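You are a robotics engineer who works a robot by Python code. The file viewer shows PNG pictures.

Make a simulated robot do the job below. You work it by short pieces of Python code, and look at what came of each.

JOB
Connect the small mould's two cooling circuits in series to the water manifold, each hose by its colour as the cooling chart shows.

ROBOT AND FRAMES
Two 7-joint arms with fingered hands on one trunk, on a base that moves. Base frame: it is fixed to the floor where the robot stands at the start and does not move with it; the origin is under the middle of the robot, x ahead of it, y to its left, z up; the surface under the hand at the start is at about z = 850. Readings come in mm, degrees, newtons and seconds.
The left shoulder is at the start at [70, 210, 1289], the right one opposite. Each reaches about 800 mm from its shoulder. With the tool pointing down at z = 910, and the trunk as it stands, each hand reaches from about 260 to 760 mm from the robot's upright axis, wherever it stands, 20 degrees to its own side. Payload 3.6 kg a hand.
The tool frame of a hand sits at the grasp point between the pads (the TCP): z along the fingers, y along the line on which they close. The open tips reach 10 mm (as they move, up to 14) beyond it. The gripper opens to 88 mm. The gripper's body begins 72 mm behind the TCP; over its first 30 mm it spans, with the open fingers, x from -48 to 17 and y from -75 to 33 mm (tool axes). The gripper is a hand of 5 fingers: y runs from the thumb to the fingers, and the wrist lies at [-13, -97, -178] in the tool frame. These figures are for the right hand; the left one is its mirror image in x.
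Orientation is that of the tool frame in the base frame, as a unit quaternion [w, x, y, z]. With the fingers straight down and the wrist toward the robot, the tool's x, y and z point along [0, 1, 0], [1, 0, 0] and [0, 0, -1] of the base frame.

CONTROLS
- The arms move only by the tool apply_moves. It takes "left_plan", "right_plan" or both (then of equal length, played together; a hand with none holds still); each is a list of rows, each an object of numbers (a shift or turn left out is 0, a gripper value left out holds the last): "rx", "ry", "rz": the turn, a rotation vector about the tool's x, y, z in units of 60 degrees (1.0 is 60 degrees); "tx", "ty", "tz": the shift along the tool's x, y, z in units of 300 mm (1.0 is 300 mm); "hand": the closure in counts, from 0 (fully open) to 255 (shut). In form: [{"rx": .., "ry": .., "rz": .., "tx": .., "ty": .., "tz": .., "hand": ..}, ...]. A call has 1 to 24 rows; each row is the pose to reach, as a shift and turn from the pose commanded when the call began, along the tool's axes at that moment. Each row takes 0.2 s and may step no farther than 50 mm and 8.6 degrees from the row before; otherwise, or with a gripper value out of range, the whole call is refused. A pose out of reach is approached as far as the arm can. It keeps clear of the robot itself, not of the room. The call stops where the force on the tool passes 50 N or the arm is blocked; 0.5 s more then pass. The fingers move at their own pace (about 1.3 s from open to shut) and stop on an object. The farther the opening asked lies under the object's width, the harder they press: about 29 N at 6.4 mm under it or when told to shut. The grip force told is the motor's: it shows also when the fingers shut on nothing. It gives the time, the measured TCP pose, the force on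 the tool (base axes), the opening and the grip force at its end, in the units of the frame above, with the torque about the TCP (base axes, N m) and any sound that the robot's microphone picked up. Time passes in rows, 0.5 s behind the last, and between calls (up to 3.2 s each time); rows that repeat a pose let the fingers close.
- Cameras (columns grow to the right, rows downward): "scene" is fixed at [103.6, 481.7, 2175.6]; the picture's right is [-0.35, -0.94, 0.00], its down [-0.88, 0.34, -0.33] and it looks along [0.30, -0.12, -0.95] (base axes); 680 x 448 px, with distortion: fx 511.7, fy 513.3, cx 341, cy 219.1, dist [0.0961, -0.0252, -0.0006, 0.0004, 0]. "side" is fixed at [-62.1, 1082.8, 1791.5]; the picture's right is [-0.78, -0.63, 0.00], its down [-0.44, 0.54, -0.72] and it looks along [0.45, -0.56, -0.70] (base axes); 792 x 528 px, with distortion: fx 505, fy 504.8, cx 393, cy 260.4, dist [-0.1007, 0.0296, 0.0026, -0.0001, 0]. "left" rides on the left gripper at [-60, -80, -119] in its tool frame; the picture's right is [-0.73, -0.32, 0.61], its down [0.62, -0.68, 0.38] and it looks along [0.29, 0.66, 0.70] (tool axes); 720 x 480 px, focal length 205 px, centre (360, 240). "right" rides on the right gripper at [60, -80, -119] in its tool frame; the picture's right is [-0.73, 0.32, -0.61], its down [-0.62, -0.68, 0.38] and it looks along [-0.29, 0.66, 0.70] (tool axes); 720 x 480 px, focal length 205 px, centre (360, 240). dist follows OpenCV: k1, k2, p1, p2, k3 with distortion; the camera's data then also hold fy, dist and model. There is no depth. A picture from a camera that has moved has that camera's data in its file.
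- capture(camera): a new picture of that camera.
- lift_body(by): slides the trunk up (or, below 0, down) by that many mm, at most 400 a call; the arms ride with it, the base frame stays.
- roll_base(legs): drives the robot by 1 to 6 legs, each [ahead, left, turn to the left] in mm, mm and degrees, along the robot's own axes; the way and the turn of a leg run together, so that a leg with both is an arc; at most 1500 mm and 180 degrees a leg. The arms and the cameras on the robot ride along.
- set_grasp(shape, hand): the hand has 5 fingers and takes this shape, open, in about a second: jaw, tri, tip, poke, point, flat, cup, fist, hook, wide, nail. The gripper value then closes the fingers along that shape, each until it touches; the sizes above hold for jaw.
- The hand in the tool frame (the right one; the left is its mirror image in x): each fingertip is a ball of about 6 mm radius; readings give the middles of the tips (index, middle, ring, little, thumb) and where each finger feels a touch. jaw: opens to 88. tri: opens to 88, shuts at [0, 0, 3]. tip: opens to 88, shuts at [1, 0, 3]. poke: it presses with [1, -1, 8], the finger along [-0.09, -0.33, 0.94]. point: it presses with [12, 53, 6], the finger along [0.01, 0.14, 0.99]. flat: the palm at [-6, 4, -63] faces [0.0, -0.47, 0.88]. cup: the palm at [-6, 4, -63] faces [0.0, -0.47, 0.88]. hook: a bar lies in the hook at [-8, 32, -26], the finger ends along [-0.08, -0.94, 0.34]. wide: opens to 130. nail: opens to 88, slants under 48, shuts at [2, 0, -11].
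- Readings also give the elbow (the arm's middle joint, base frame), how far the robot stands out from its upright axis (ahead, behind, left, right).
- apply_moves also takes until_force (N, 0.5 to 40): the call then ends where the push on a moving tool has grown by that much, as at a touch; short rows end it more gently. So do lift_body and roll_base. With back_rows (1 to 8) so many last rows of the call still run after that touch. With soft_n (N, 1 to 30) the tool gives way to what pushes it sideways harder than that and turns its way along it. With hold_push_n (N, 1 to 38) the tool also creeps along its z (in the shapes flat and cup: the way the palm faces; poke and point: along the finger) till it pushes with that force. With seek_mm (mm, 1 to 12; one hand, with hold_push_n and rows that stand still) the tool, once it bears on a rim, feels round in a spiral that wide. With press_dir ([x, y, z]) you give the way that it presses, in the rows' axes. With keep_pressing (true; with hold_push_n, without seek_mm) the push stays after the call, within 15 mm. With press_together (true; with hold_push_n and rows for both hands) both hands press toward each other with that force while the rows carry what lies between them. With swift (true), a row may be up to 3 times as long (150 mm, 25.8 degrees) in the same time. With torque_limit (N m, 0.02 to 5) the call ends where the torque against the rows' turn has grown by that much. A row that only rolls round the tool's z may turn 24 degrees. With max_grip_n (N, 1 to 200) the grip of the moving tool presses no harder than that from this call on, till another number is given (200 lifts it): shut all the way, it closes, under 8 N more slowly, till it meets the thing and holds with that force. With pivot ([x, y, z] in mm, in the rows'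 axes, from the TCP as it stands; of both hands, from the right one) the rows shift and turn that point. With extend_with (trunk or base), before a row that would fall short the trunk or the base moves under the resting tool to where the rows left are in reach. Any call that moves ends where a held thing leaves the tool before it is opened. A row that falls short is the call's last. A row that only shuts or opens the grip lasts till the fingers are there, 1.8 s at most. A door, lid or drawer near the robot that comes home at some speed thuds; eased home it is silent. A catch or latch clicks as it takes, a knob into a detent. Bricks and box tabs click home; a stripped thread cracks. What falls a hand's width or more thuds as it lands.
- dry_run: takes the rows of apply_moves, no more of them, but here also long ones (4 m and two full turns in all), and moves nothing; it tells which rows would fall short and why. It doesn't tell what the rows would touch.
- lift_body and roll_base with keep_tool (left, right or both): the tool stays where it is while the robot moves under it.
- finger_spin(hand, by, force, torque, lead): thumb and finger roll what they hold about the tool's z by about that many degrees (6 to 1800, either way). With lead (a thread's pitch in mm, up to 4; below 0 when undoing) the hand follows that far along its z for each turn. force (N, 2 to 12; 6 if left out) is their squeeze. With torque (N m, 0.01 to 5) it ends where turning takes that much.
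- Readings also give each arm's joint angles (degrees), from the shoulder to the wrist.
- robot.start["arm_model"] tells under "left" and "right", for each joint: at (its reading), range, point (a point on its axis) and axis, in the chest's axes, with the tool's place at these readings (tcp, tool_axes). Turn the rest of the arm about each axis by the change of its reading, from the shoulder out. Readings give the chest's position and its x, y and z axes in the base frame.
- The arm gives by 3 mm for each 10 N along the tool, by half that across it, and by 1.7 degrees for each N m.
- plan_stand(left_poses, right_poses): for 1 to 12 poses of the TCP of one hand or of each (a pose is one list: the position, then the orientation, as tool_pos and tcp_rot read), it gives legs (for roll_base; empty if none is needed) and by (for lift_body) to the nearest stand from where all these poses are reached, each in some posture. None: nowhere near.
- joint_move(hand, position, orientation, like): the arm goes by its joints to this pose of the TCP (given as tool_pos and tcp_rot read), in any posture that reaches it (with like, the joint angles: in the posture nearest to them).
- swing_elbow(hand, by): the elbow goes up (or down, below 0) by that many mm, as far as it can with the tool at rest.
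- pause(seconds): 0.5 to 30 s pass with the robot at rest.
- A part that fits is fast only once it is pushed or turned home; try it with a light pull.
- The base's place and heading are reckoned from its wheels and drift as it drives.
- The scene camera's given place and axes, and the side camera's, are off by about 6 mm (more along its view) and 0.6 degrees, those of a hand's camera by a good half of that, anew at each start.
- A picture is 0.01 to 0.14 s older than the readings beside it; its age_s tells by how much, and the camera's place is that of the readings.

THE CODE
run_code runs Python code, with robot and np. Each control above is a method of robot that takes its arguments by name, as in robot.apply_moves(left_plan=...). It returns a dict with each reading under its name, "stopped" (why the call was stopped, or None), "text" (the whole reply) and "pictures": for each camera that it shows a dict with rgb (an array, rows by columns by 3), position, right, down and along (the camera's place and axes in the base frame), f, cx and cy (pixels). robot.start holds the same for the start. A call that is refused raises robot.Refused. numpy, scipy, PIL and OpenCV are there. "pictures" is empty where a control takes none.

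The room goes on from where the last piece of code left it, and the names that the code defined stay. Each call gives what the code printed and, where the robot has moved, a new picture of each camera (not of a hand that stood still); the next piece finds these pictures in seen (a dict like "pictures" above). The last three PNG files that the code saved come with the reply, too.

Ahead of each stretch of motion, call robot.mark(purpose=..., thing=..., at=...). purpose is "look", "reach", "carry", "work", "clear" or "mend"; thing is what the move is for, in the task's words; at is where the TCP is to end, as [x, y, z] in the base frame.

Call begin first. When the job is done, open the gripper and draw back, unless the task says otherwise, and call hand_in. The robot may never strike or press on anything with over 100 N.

Request:
begin()

```text
The code runs in /workdir/runs/start0.
time: 0.0
left_tool_pos: [481.0, 317.3, 1254.5]
left_tcp_rot: [0.0, 0.707, 0.707, 0.0]
left_contact_force: [-0.3, -0.1, 0.5]
left_wrist_torque: [0.02, 0.01, -0.04]
left_width: 87.5
left_grip_force: 0.0
left_shape: jaw
left_fingertips: [[-5.4, 48.3, 1.7], [8.8, 50.2, 3.0], [23.2, 49.7, 0.4], [35.6, 48.2, -16.0], [0.2, -50.6, 0.6]]
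left_joint angles: [-12.2, 117.1, 25.6, 117.0, 94.5, -58.6, 42.8]
left_elbow: [128.1, 480.0, 1430.6]
right_tool_pos: [501.9, -104.8, 1221.5]
right_tcp_rot: [-0.001, 0.707, 0.707, -0.001]
right_contact_force: [0.6, -0.3, 0.0]
right_wrist_torque: [0.03, 0.01, -0.02]
right_width: 87.6
right_grip_force: 0.1
right_shape: jaw
right_fingertips: [[4.9, 48.5, 2.6], [-9.2, 49.1, 2.8], [-23.4, 49.5, -0.3], [-36.3, 47.8, -15.4], [-0.2, -50.7, 0.8]]
right_joint angles: [123.8, 40.0, -107.6, 117.1, 78.4, -73.7, 79.1]
right_elbow: [286.2, -385.5, 1422.7]
trunk travel left (down, up): [-825.0, 115.0]
robot x, y, heading: [-1.4, -0.3, 0.1]
stands out: [566.0, 267.0, 556.0, 454.0]
chest position: [2.4, 1.6, 1288.6]
chest axes: [[1.0, 0.0, -0.0024], [0.0, 1.0, -0.0007], [0.0024, 0.0007, 1.0]]
at 0 s; pictures: scene, right, left, side
```

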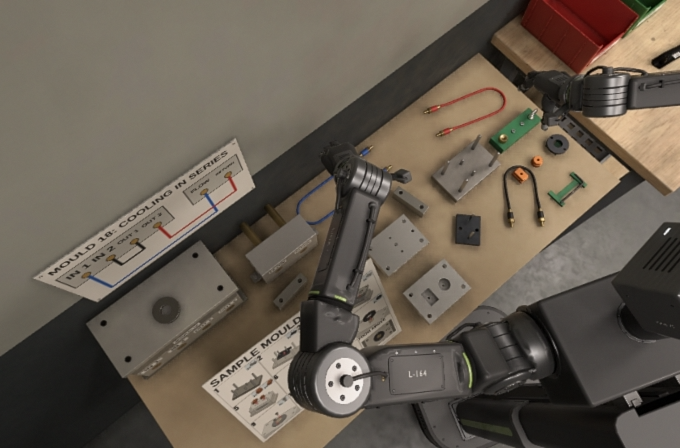

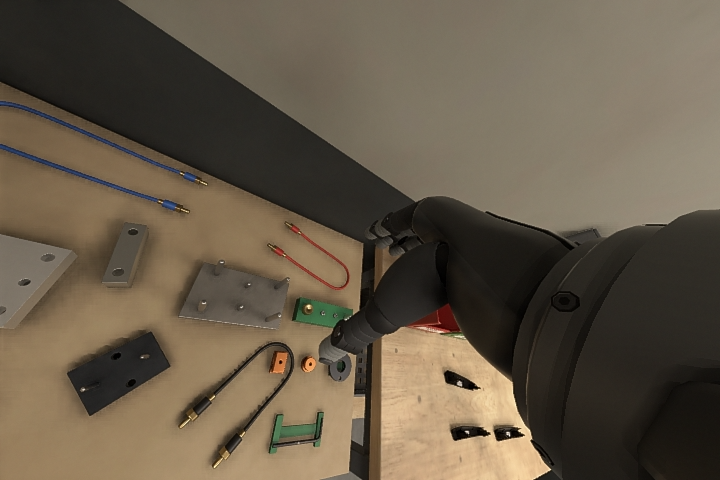

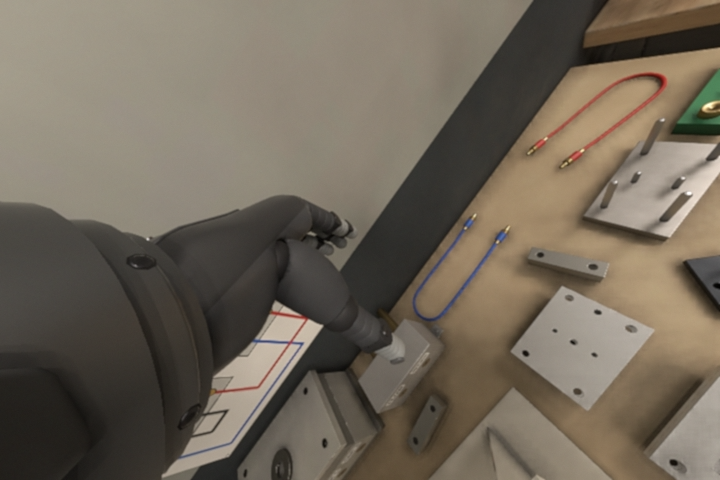

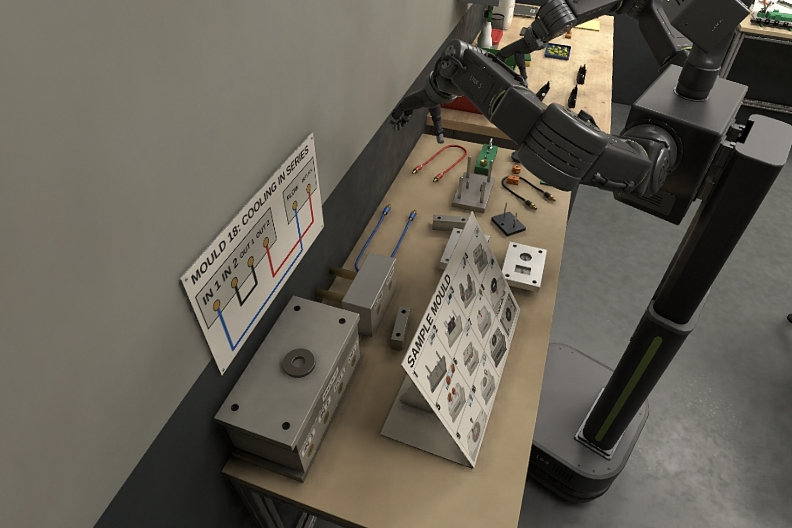

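```python
import numpy as np, cv2
from PIL import Image
S=robot.start
print(S.keys())
P0=S['pictures']
for k,v in P0.items():
    print(k,{a:(b if a!='rgb' else b.shape) for a,b in v.items()})
def crop(p,box,s,name):
    im=Image.fromarray(p['rgb'] if isinstance(p,dict) else p).crop(box)
    im=im.resize((int(im.width*s),int(im.height*s)),Image.BICUBIC); im.save(name)
crop(P0['scene'],(20,120,340,400),4,'a.png')
crop(P0['side'],(170,120,450,490),4,'b.png')
crop(P0['left'],(150,280,480,480),4,'c.png')
print(S['arm_model'])
```

```text
dict_keys(['stopped', 'text', 'time', 'left_tool_pos', 'left_tcp_rot', 'left_contact_force', 'left_wrist_torque', 'left_width', 'left_grip_force', 'left_shape', 'left_fingertips', 'left_joint angles', 'left_elbow', 'right_tool_pos', 'right_tcp_rot', 'right_contact_force', 'right_wrist_torque', 'right_width', 'right_grip_force', 'right_shape', 'right_fingertips', 'right_joint angles', 'right_elbow', 'trunk travel left (down, up)', 'robot x, y, heading', 'stands out', 'chest position', 'chest axes', 'pictures', 'arm_model'])
scene {'position': array([ 103.6,  481.7, 2175.6]), 'right': array([-0.3548, -0.935 ,  0.    ]), 'down': array([-0.8841,  0.3355, -0.3253]), 'along': array([ 0.3041, -0.1154, -0.9456]), 'f': 511.7, 'cx': 341.0, 'cy': 219.1, 'fy': 513.3, 'dist': array([ 0.0961, -0.0252, -0.0006,  0.0004,  0.    ]), 'model': 'radial', 'age_s': 0.13, 'rgb': (448, 680, 3)}
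right {'position': array([ 422.6,  -45.9, 1340.4]), 'right': array([ 0.322 , -0.7258,  0.6079]), 'down': array([-0.681 , -0.6236, -0.3837]), 'along': array([ 0.6576, -0.2904, -0.6952]), 'f': 205.2, 'cx': 360.0, 'cy': 240.0, 'age_s': 0.117, 'rgb': (480, 720, 3)}
left {'position': array([ 400.4,  256.9, 1374.5]), 'right': array([-0.3225, -0.7272, -0.6059]), 'down': array([-0.6829,  0.622 , -0.3831]), 'along': array([ 0.6555,  0.2903, -0.6972]), 'f': 205.2, 'cx': 360.0, 'cy': 240.0, 'age_s': 0.115, 'rgb': (480, 720, 3)}
side {'position': array([ -62.1, 1082.8, 1791.5]), 'right': array([-0.7778, -0.6285,  0.    ]), 'down': array([-0.4383,  0.5424, -0.7167]), 'along': array([ 0.4505, -0.5574, -0.6974]), 'f': 505.0, 'cx': 393.0, 'cy': 260.4, 'fy': 504.8, 'dist': array([-1.007e-01,  2.960e-02,  2.600e-03, -1.000e-04,  0.000e+00]), 'model': 'radial', 'age_s': 0.13, 'rgb': (528, 792, 3)}
{'left': {'at': [-12.22, 117.08, 25.57, 117.0, 94.52, -58.61, 42.79], 'range': [[-66.0, 170.0], [-23.0, 147.0], [-147.0, 147.0], [2.0, 144.0], [-164.0, 164.0], [-81.0, 81.0], [-172.0, 172.0]], 'point': [[67.0, 141.5, 0.4], [67.0, 209.4, 0.4], [75.7, 291.3, 41.5], [124.2, 476.7, 142.6], [215.3, 443.2, 153.3], [376.6, 328.5, 146.2], [409.8, 328.6, 102.4]], 'axis': [[0.0, -1.0, -0.0007], [0.9778, 0.0001, -0.2094], [-0.0953, -0.89, -0.4458], [0.2539, 0.4113, -0.8754], [-0.8143, 0.5793, 0.0359], [-0.5403, -0.734, -0.4115], [-0.6051, -0.0009, 0.7962]], 'slides': [False, False, False, False, False, False, False], 'tcp': [474.2, 316.1, -31.2], 'tool_axes': [[-0.0008, 1.0, 0.0005], [1.0, 0.0008, 0.0041], [0.0041, 0.0005, -1.0]]}, 'right': {'at': [123.78, 40.03, -107.64, 117.07, 78.4, -73.7, 79.11], 'range': [[-66.0, 170.0], [-23.0, 147.0], [-147.0, 147.0], [2.0, 144.0], [-164.0, 164.0], [-81.0, 81.0], [-172.0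, 172.0]], 'point': [[67.0, -143.2, 0.2], [67.0, -211.2, 0.2], [125.4, -270.4, 39.4], [281.6, -387.3, 133.7], [336.4, -306.5, 135.5], [398.6, -119.9, 113.0], [431.9, -119.8, 69.2]], 'axis': [[0.0, -1.0, -0.0007], [0.5579, 0.0006, -0.8299], [0.6355, -0.6435, 0.4268], [-0.37, 0.2314, 0.8998], [0.3143, 0.9425, -0.1132], [0.7821, -0.1895, 0.5937], [0.6047, 0.0004, -0.7964]], 'slides': [False, False, False, False, False, False, False], 'tcp': [496.1, -107.2, -64.4], 'tool_axes': [[0.0003, 1.0, 0.0007], [1.0, -0.0003, 0.0036], [0.0036, 0.0007, -1.0]]}}
at 0 s; pictures: a.png, b.png, c.png
```

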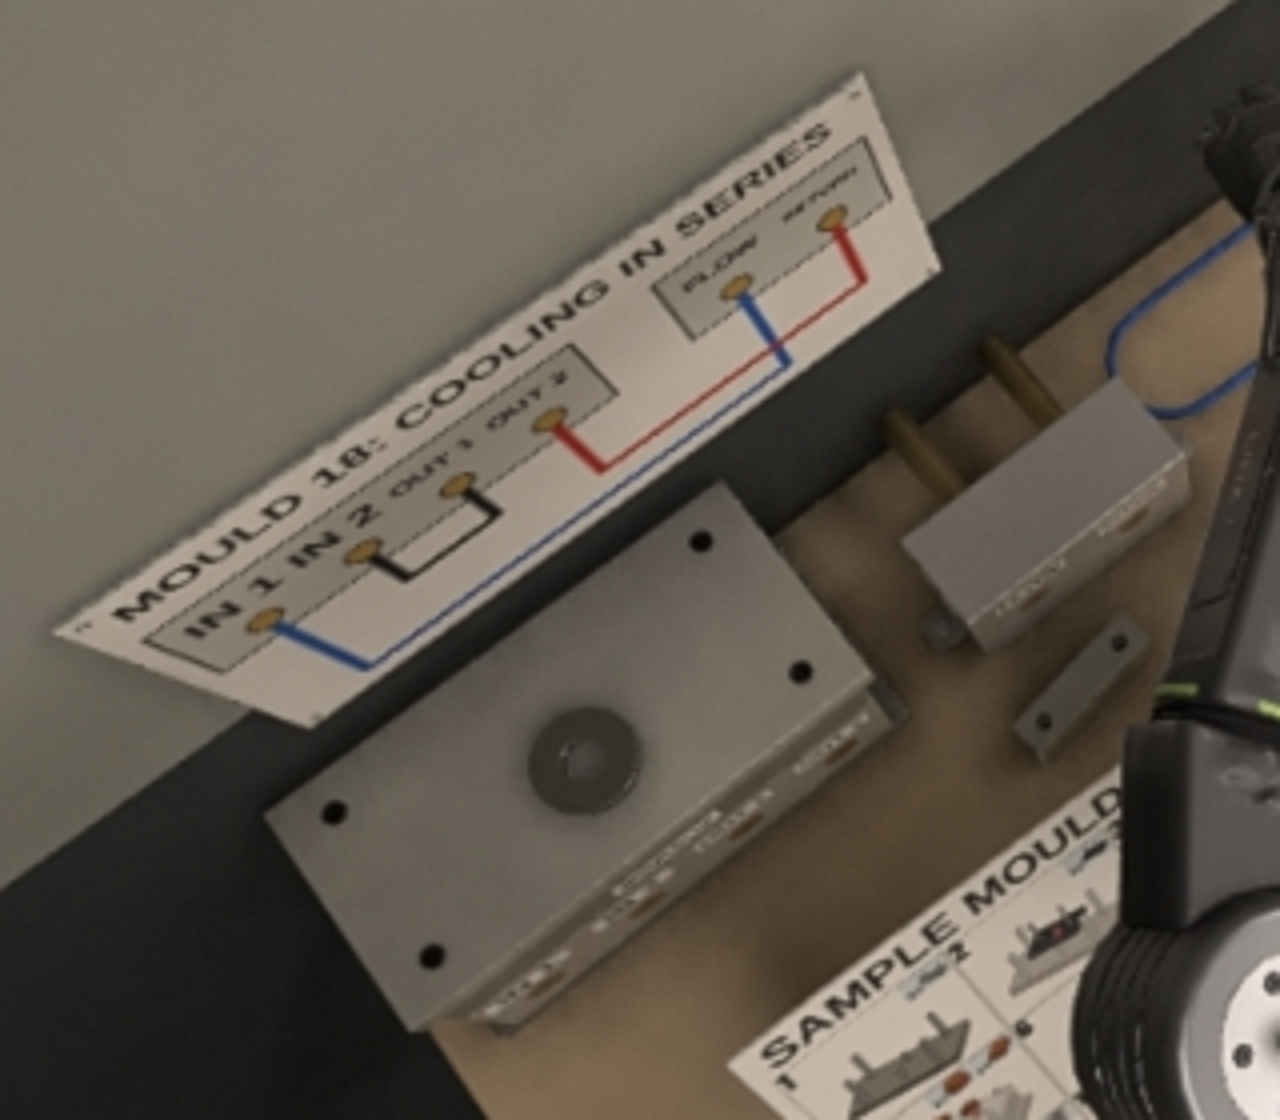

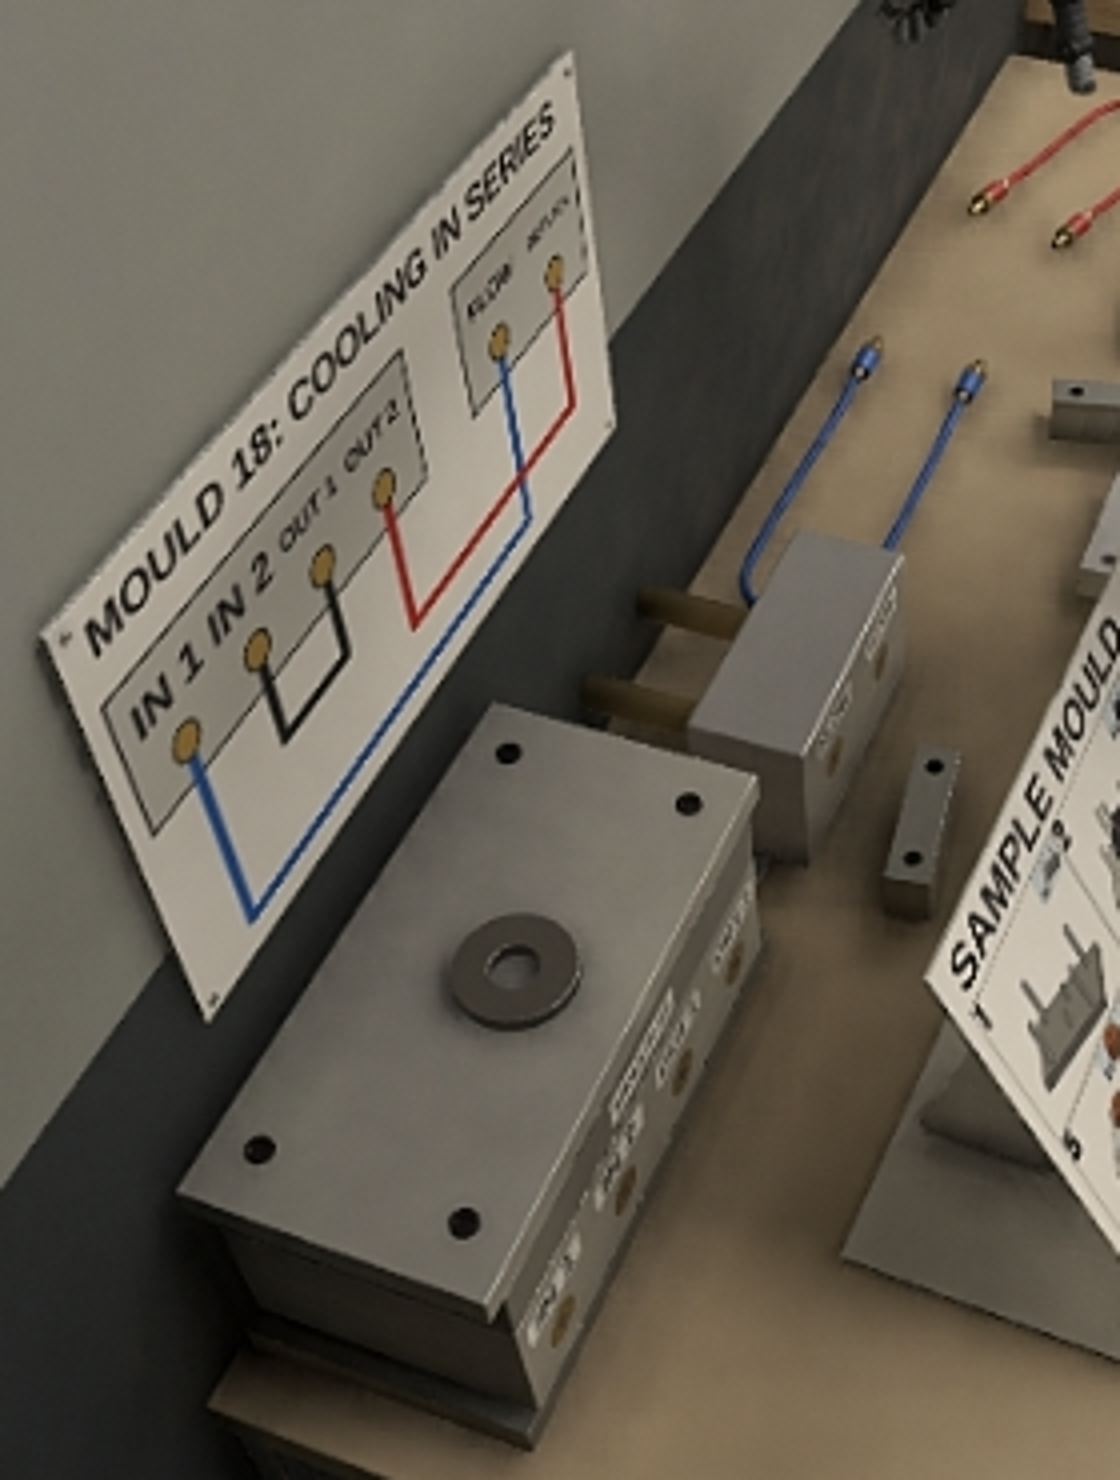

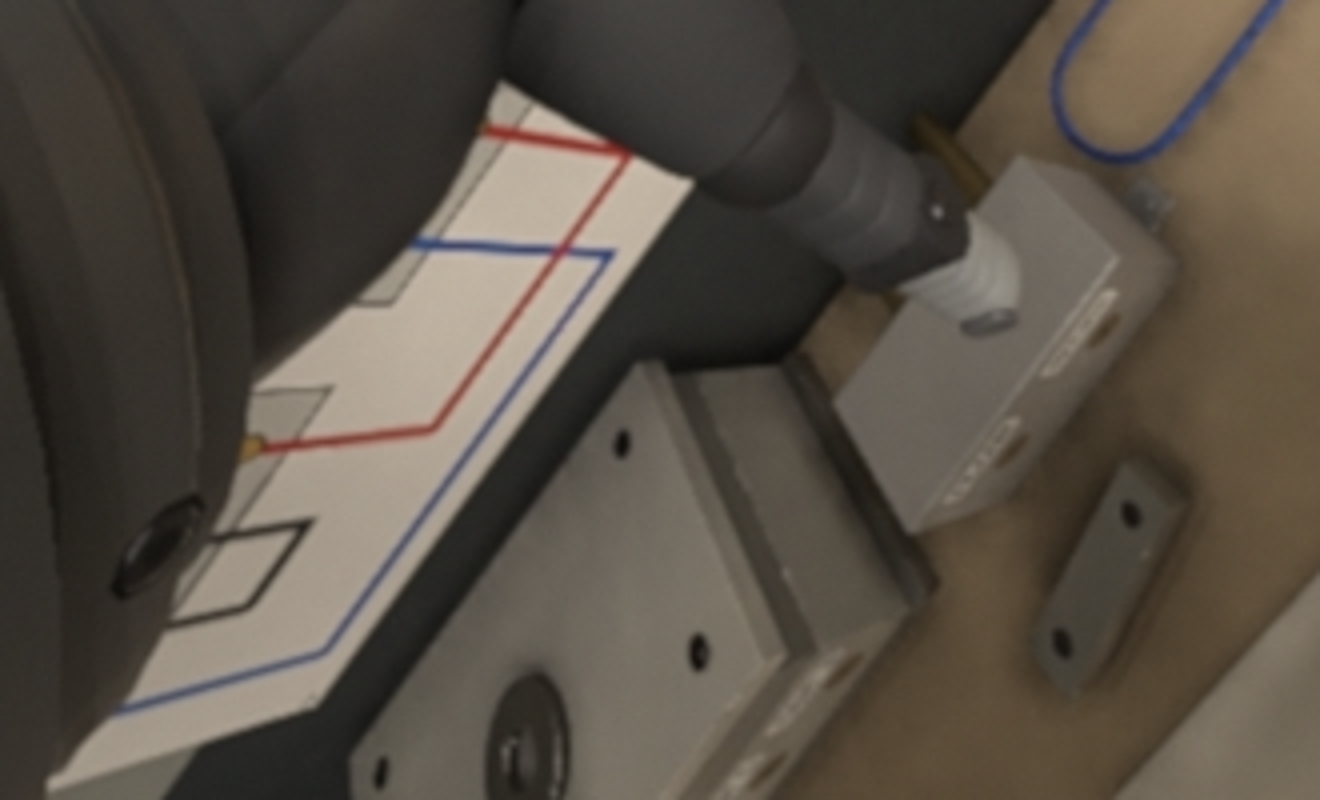

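```python
from scipy.spatial.transform import Rotation as Rot
np.set_printoptions(precision=1,suppress=True,linewidth=160)
def camR(p):
    R=np.array([p['right'],p['down'],p['along']],float)
    u,s,vt=np.linalg.svd(R); return u@vt
def camK(p): return np.array([[p['f'],0,p['cx']],[0,p.get('fy',p['f']),p['cy']],[0,0,1.]])
def camD(p): return np.array(p.get('dist',np.zeros(5)),float)
def ray(p,uv):
    x=cv2.undistortPoints(np.array([[uv]],float),camK(p),camD(p))[0,0]
    d=camR(p).T@np.array([x[0],x[1],1.]); return np.array(p['position'],float),d/np.linalg.norm(d)
def onz(p,uv,z):
    o,d=ray(p,uv); return o+d*(z-o[2])/d[2]
def proj(p,X):
    X=np.atleast_2d(np.array(X,float)); Xc=(X-p['position'])@camR(p).T
    uv,_=cv2.projectPoints(Xc,np.zeros(3),np.zeros(3),camK(p),camD(p)); return uv[:,0]
def tri(*obs):
    A=np.zeros((3,3));b=np.zeros(3);rs=[]
    for p,uv in obs:
        o,d=ray(p,uv);M=np.eye(3)-np.outer(d,d);A+=M;b+=M@o;rs.append((o,M))
    X=np.linalg.solve(A,b); return X,np.array([np.linalg.norm(M@(X-o)) for o,M in rs])
sc,sd=P0['scene'],P0['side']
A=lambda x,y:(20+(x+.5)/4-.5,120+(y+.5)/4-.5)
B=lambda x,y:(170+(x+.5)/4-.5,120+(y+.5)/4-.5)
C=lambda x,y:(150+(x+.5)/4-.5,280+(y+.5)/4-.5)
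pts={'hole_bl':((334,812),(259,1149)),'hole_fl':((432,956),(464,1222)),'hole_br':((700,541),(508,753)),'hole_fr':((800,671),(688,803)),
'p1':((546,987),(563,1322)),'p2':((647,909),(625,1190)),'p3':((746,829),(683,1070)),'p4':((842,752),(735,961)),
'm1':((1033,599),(835,754)),'m2':((1133,520),(881,661)),
'mtop_fl':((414,1031),(490,1311)),'mtop_bl':((265,816),(178,1192)),'mtop_br':((722,481),(494,703)),'mtop_fr':((873,677),(757,777)),
'man_fl':((966,625),(803,757)),'man_fr':((1187,455),(904,553)),'man_bl':((902,543),(689,728)),'man_br':((1119,376),(797,534)),
'bar1':((1044,721),(913,858)),'bar2':((1119,642),(934,766)),'sign_tl':((728,1062),(925,976)),
'chart_tl':((54,631),(39,636)),'chart_tr':((863,72),(571,52)),'chart_bl':((312,727),(207,1021)),'chart_br':((940,268),(616,428))}
W={}
for k,(a,b) in pts.items():
    X,e=tri((sc,A(*a)),(sd,B(*b))); W[k]=X; print(k,X,e)
crop(sc,(330,60,630,260),4,'a.png')
crop(sd,(360,120,580,300),5,'b.png')
crop(P0['right'],(130,150,400,480),4,'c.png')
```

```text
hole_bl [ 435.8  914.4 1006.3] [5.2 5.2]
hole_fl [ 340.   881.2 1008.9] [5.5 5.5]
hole_br [ 514.2  688.6 1007.8] [4.1 4.1]
hole_fr [ 419.   655.8 1010.3] [4.2 4.2]
p1 [319.8 859.7 906.2] [5.5 5.5]
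p2 [341.7 794.1 909.8] [4.4 4.4]
p3 [365.6 727.8 909.2] [4.3 4.3]
p4 [389.9 661.5 907.3] [4. 4.]
m1 [438.2 522.3 911.1] [3.7 3.7]
m2 [465.9 446.4 906.8] [3.4 3.4]
mtop_fl [ 306.2  900.2 1002.1] [6.1 6.1]
mtop_bl [ 448.   950.1 1003.9] [5.1 5.1]
mtop_br [ 546.8  667.7 1004.6] [3.5 3.5]
mtop_fr [ 403.4  619.4 1007.1] [2.2 2.2]
man_fl [425.2 563.4 956. ] [3.9 3.9]
man_fr [481.5 402.8 953.7] [1.8 1.8]
man_bl [489.4 584.7 952.3] [3.5 3.5]
man_br [548.2 424.7 946.2] [2.3 2.3]
bar1 [366.6 541.  892.2] [4. 4.]
bar2 [397.9 481.  892.2] [3.2 3.2]
sign_tl [ 217.6  723.1 1123.6] [4.1 4.1]
chart_tl [ 472.6  899.7 1292.9] [3.5 3.5]
chart_tr [ 611.4  503.6 1291.2] [2.7 2.7]
chart_bl [ 472.3  899.2 1052.4] [4.1 4.1]
chart_br [ 610.1  505.5 1052. ] [3.1 3.1]
at 0 s; pictures: a.png, b.png, c.png
```

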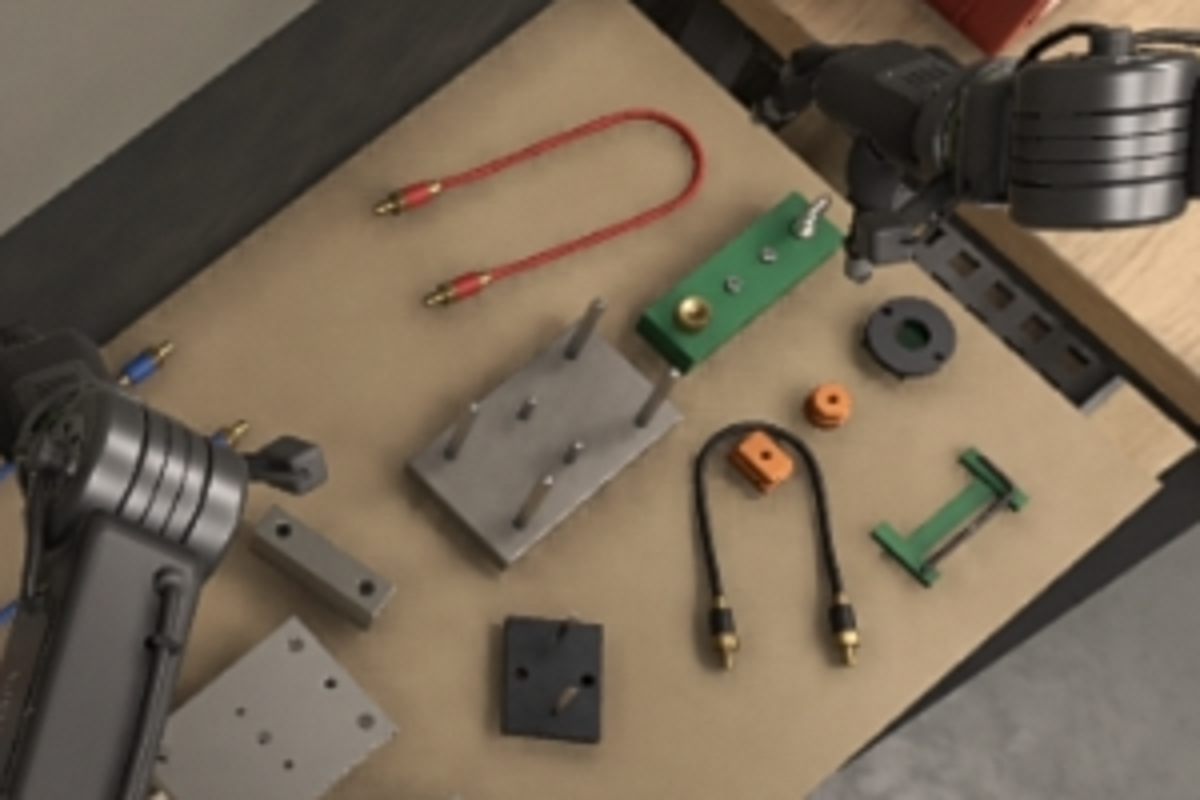

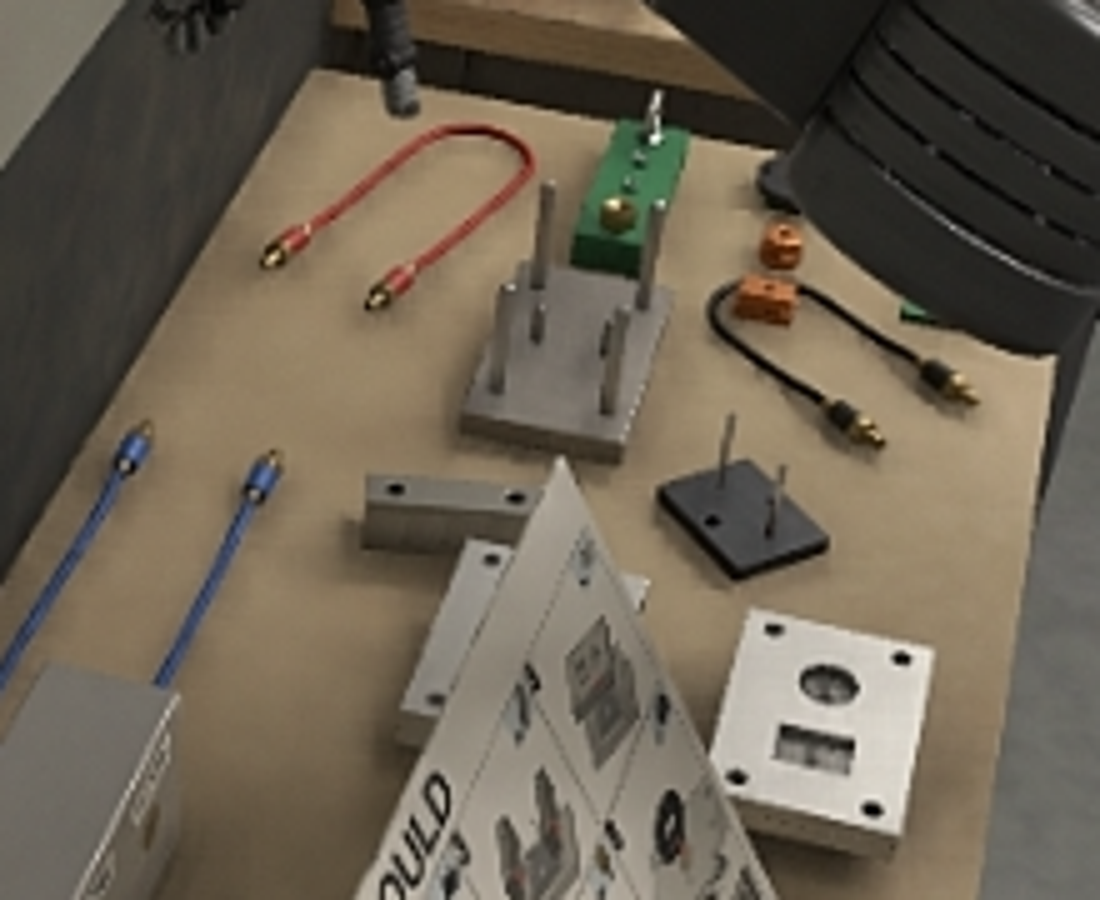

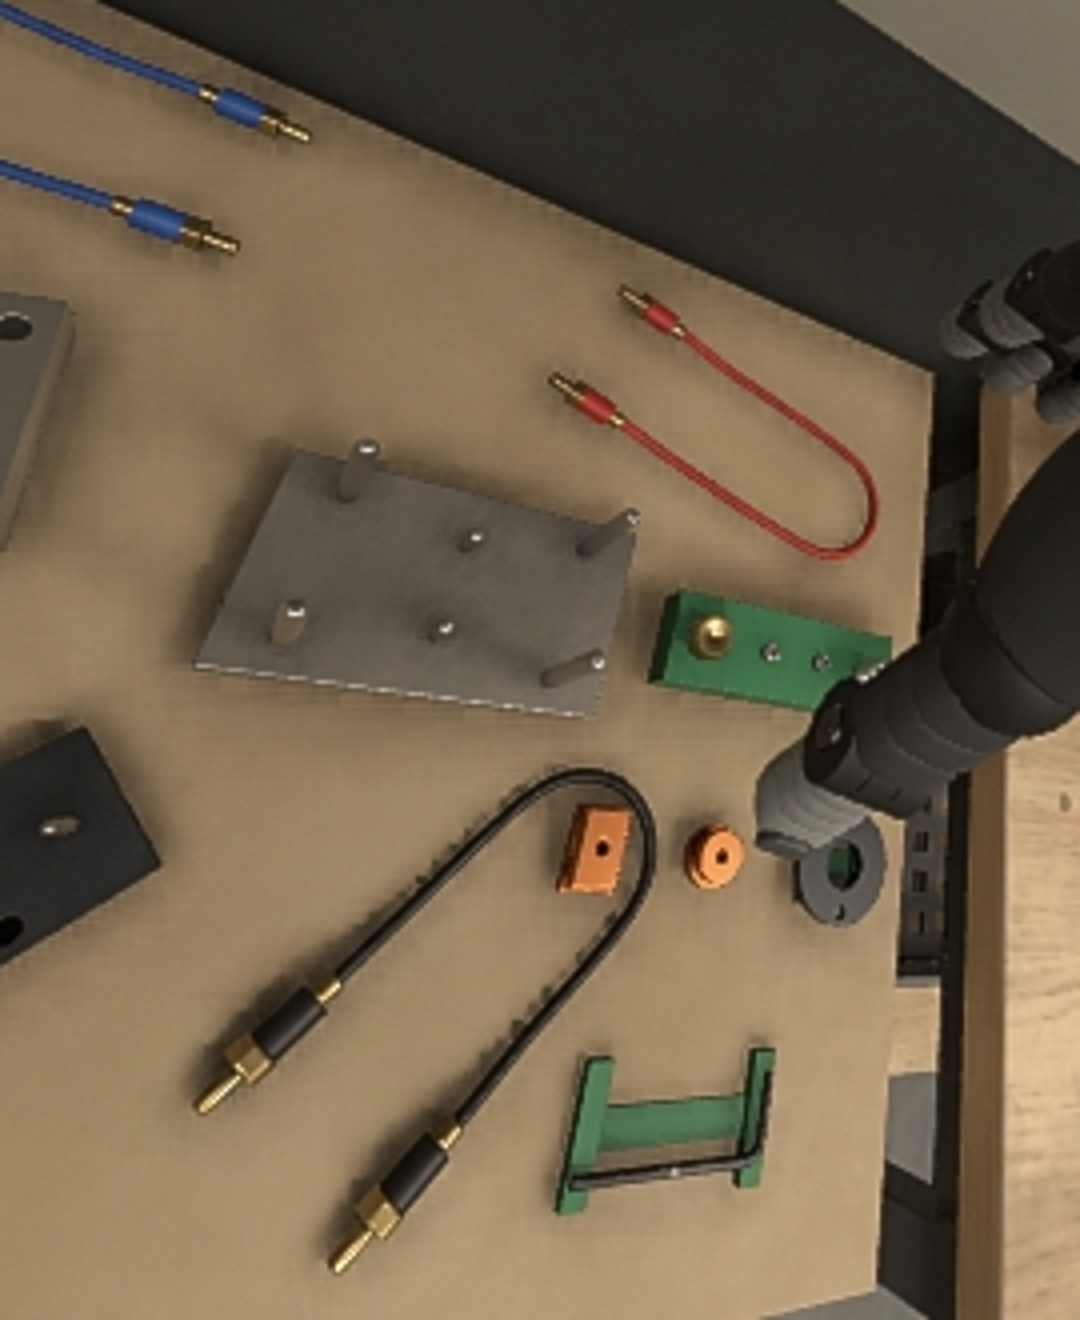

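```python
def cap(cam,n=1):
    ps=[]
    for i in range(n):
        r=robot.capture(camera=cam); p=r['pictures'][cam]; ps.append(p)
    q=dict(ps[-1]); q['rgb']=np.clip(np.mean([p['rgb'].astype(float) for p in ps],0)+.5,0,255).astype(np.uint8); return q
Q0={c:cap(c,4) for c in ['scene','side','left','right']}
print(Q0['left']['position'],Q0['right']['position'])
from PIL import ImageDraw
def gcrop(p,box,s,name,step=20,pts=None,gain=1.0,lines=None):
    rgb=p['rgb'] if isinstance(p,dict) else p
    if gain!=1: rgb=(255*(rgb/255.)**(1/gain)).astype(np.uint8)
    im=Image.fromarray(rgb).crop(box)
    im=im.resize((int(im.width*s),int(im.height*s)),Image.BICUBIC); d=ImageDraw.Draw(im)
    f=lambda x,y:((x-box[0]+.5)*s-.5,(y-box[1]+.5)*s-.5)
    if step:
        for x in range((box[0]//step+1)*step,box[2],step):
            X=f(x,0)[0]; d.line([(X,0),(X,8)],fill=(255,255,0)); d.text((X+2,8),str(x),fill=(255,255,0))
        for y in range((box[1]//step+1)*step,box[3],step):
            Y=f(0,y)[1]; d.line([(0,Y),(8,Y)],fill=(255,255,0)); d.text((10,Y-5),str(y),fill=(255,255,0))
    if pts is not None:
        for x,y in pts:
            X,Y=f(x,y); d.ellipse([X-2,Y-2,X+2,Y+2],outline=(0,255,255))
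    if lines is not None:
        for L in lines: d.line([f(*q) for q in L],fill=(0,255,0))
    if name: im.save(name)
    return im
gcrop(Q0['scene'],(180,190,500,448),4,'a.png')
gcrop(Q0['side'],(330,190,660,528),4,'b.png')
gcrop(Q0['left'],(340,40,720,480),3,'c.png')
```

```text
[ 400.4  256.9 1374.5] [ 422.6  -45.9 1340.4]
at 0 s; pictures: a.png, b.png, c.png
```

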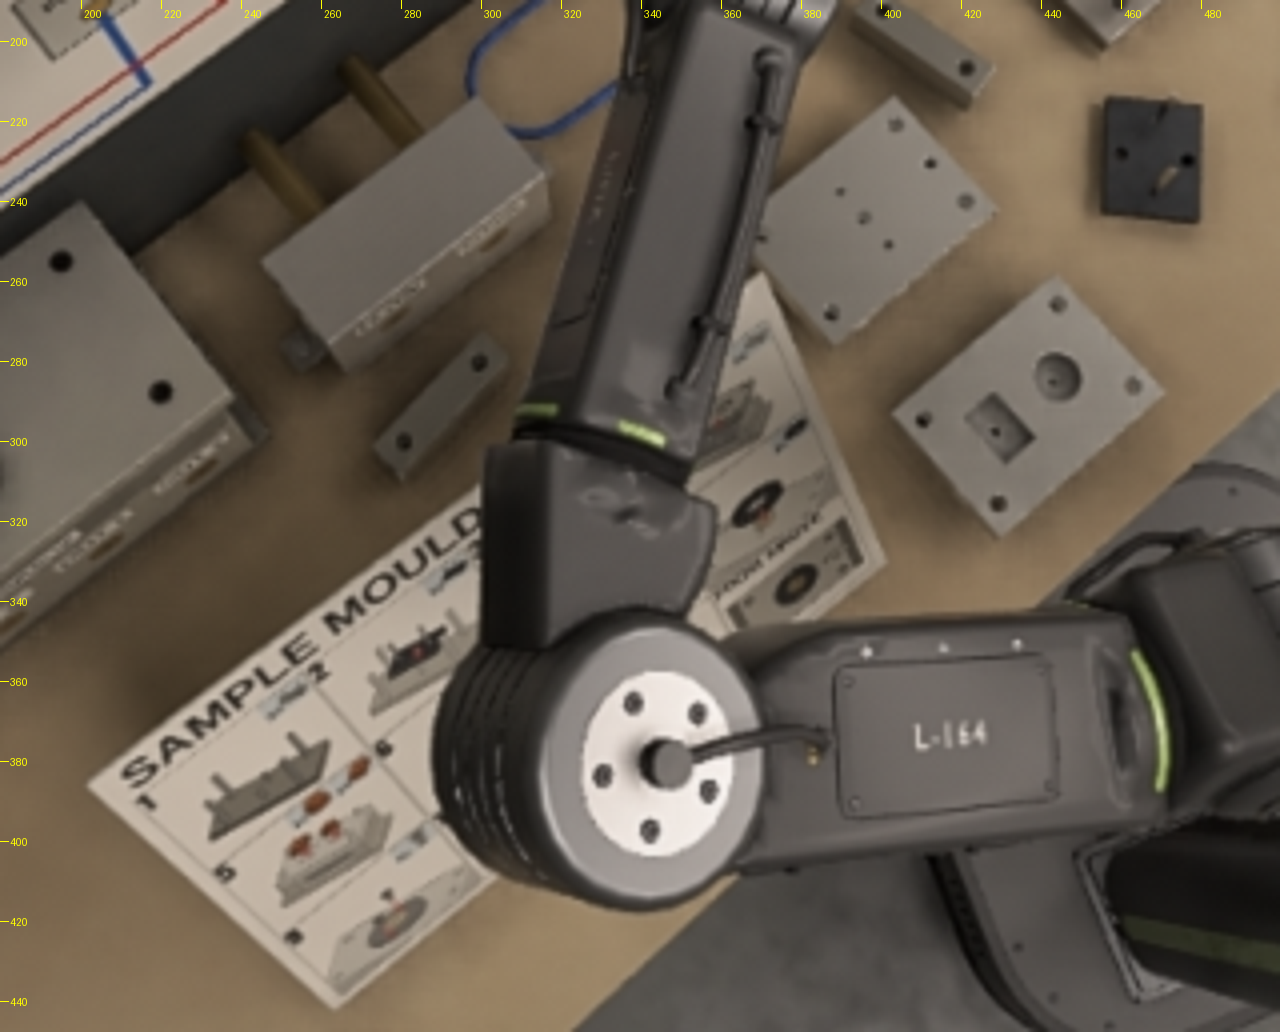

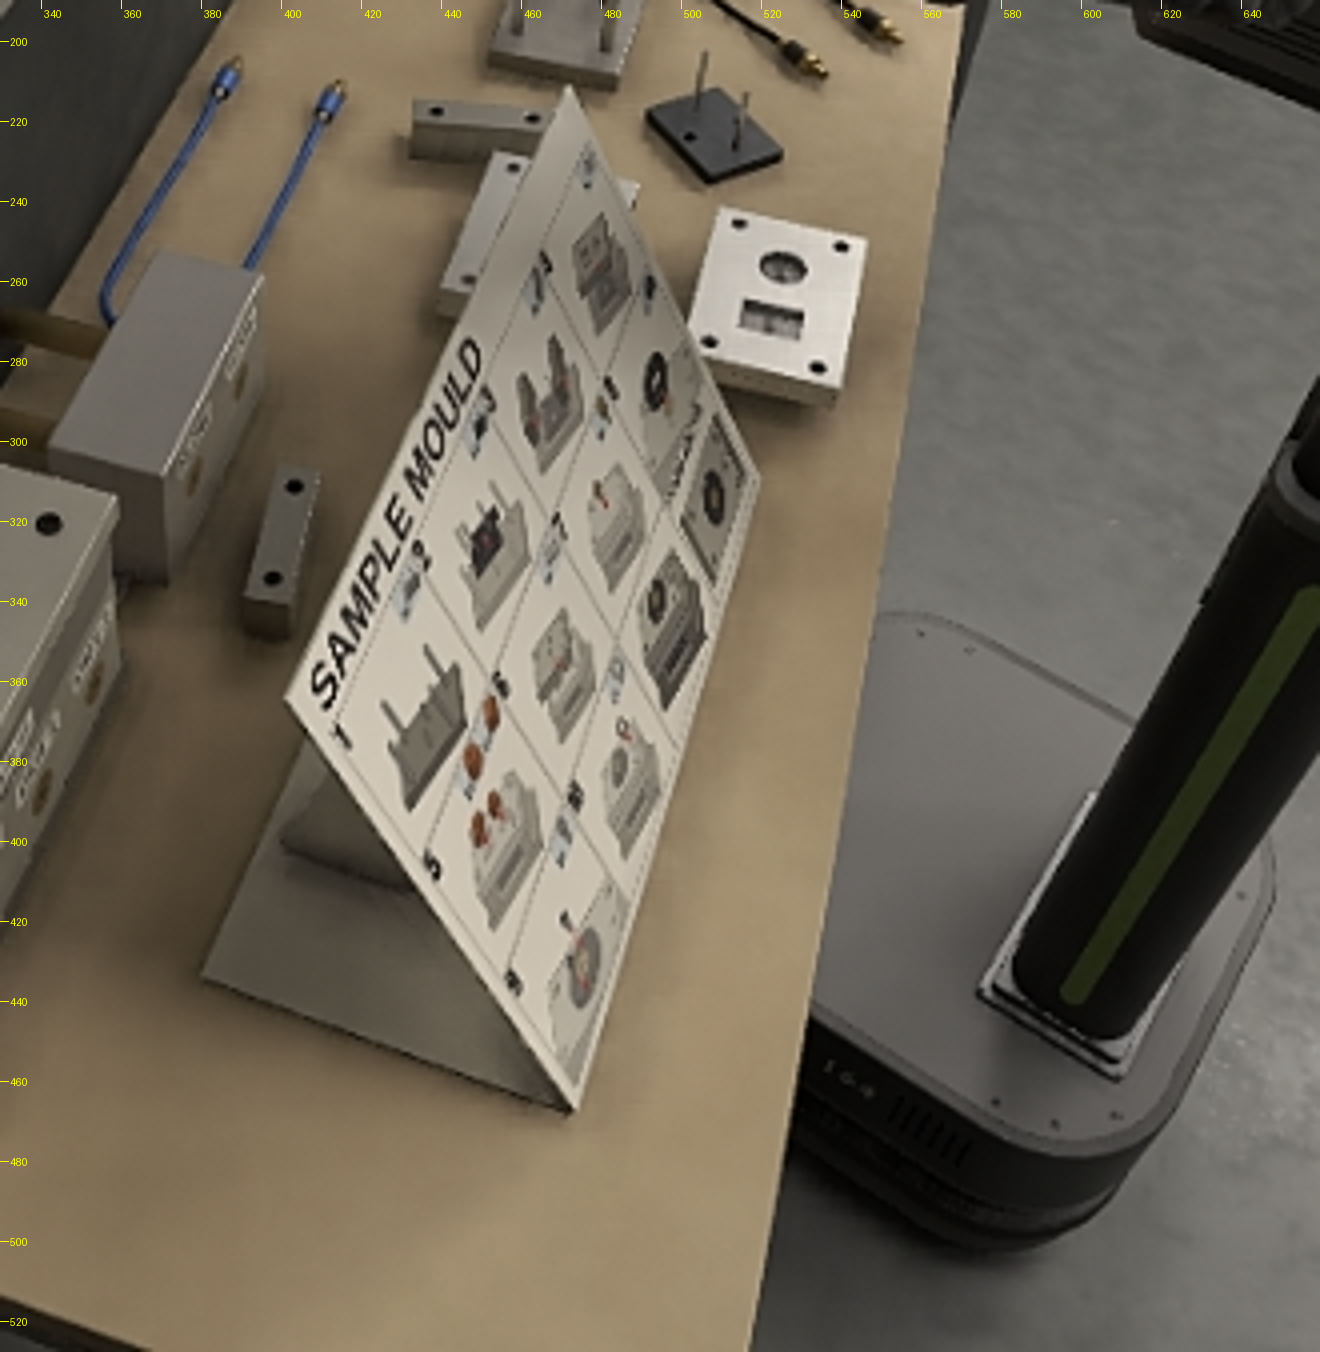

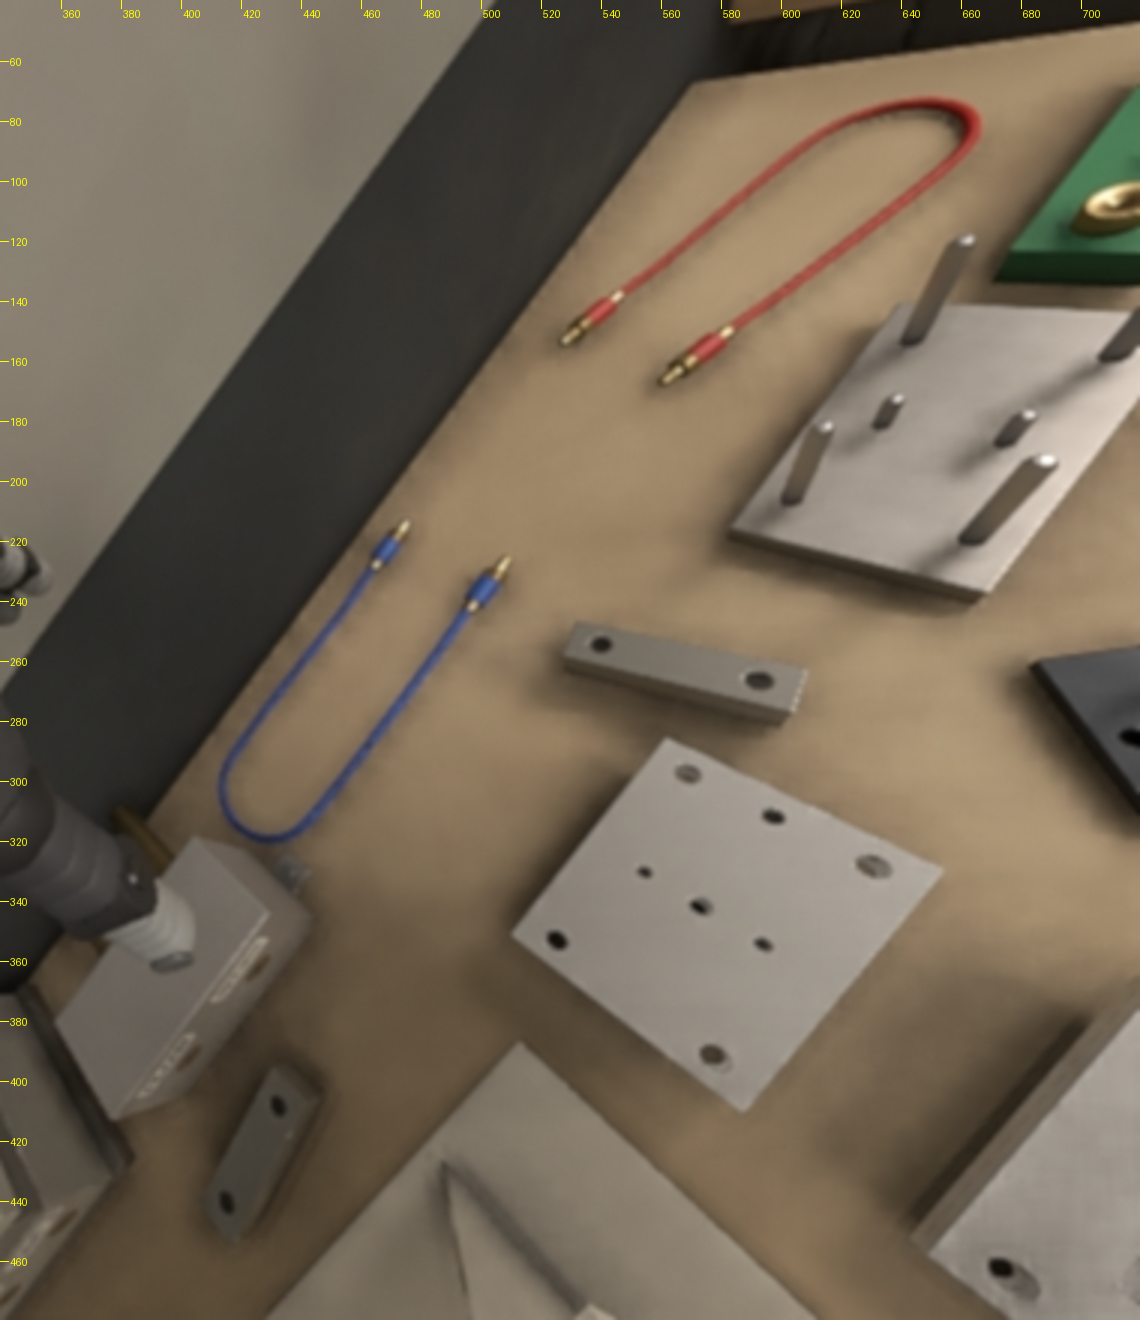

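```python
gcrop(Q0['right'],(0,80,370,480),3.4,'a.png')
gcrop(Q0['scene'],(340,40,640,260),4.5,'b.png')
gcrop(Q0['side'],(360,120,590,300),5.5,'c.png')
```

```text
at 0 s; pictures: a.png, b.png, c.png
```

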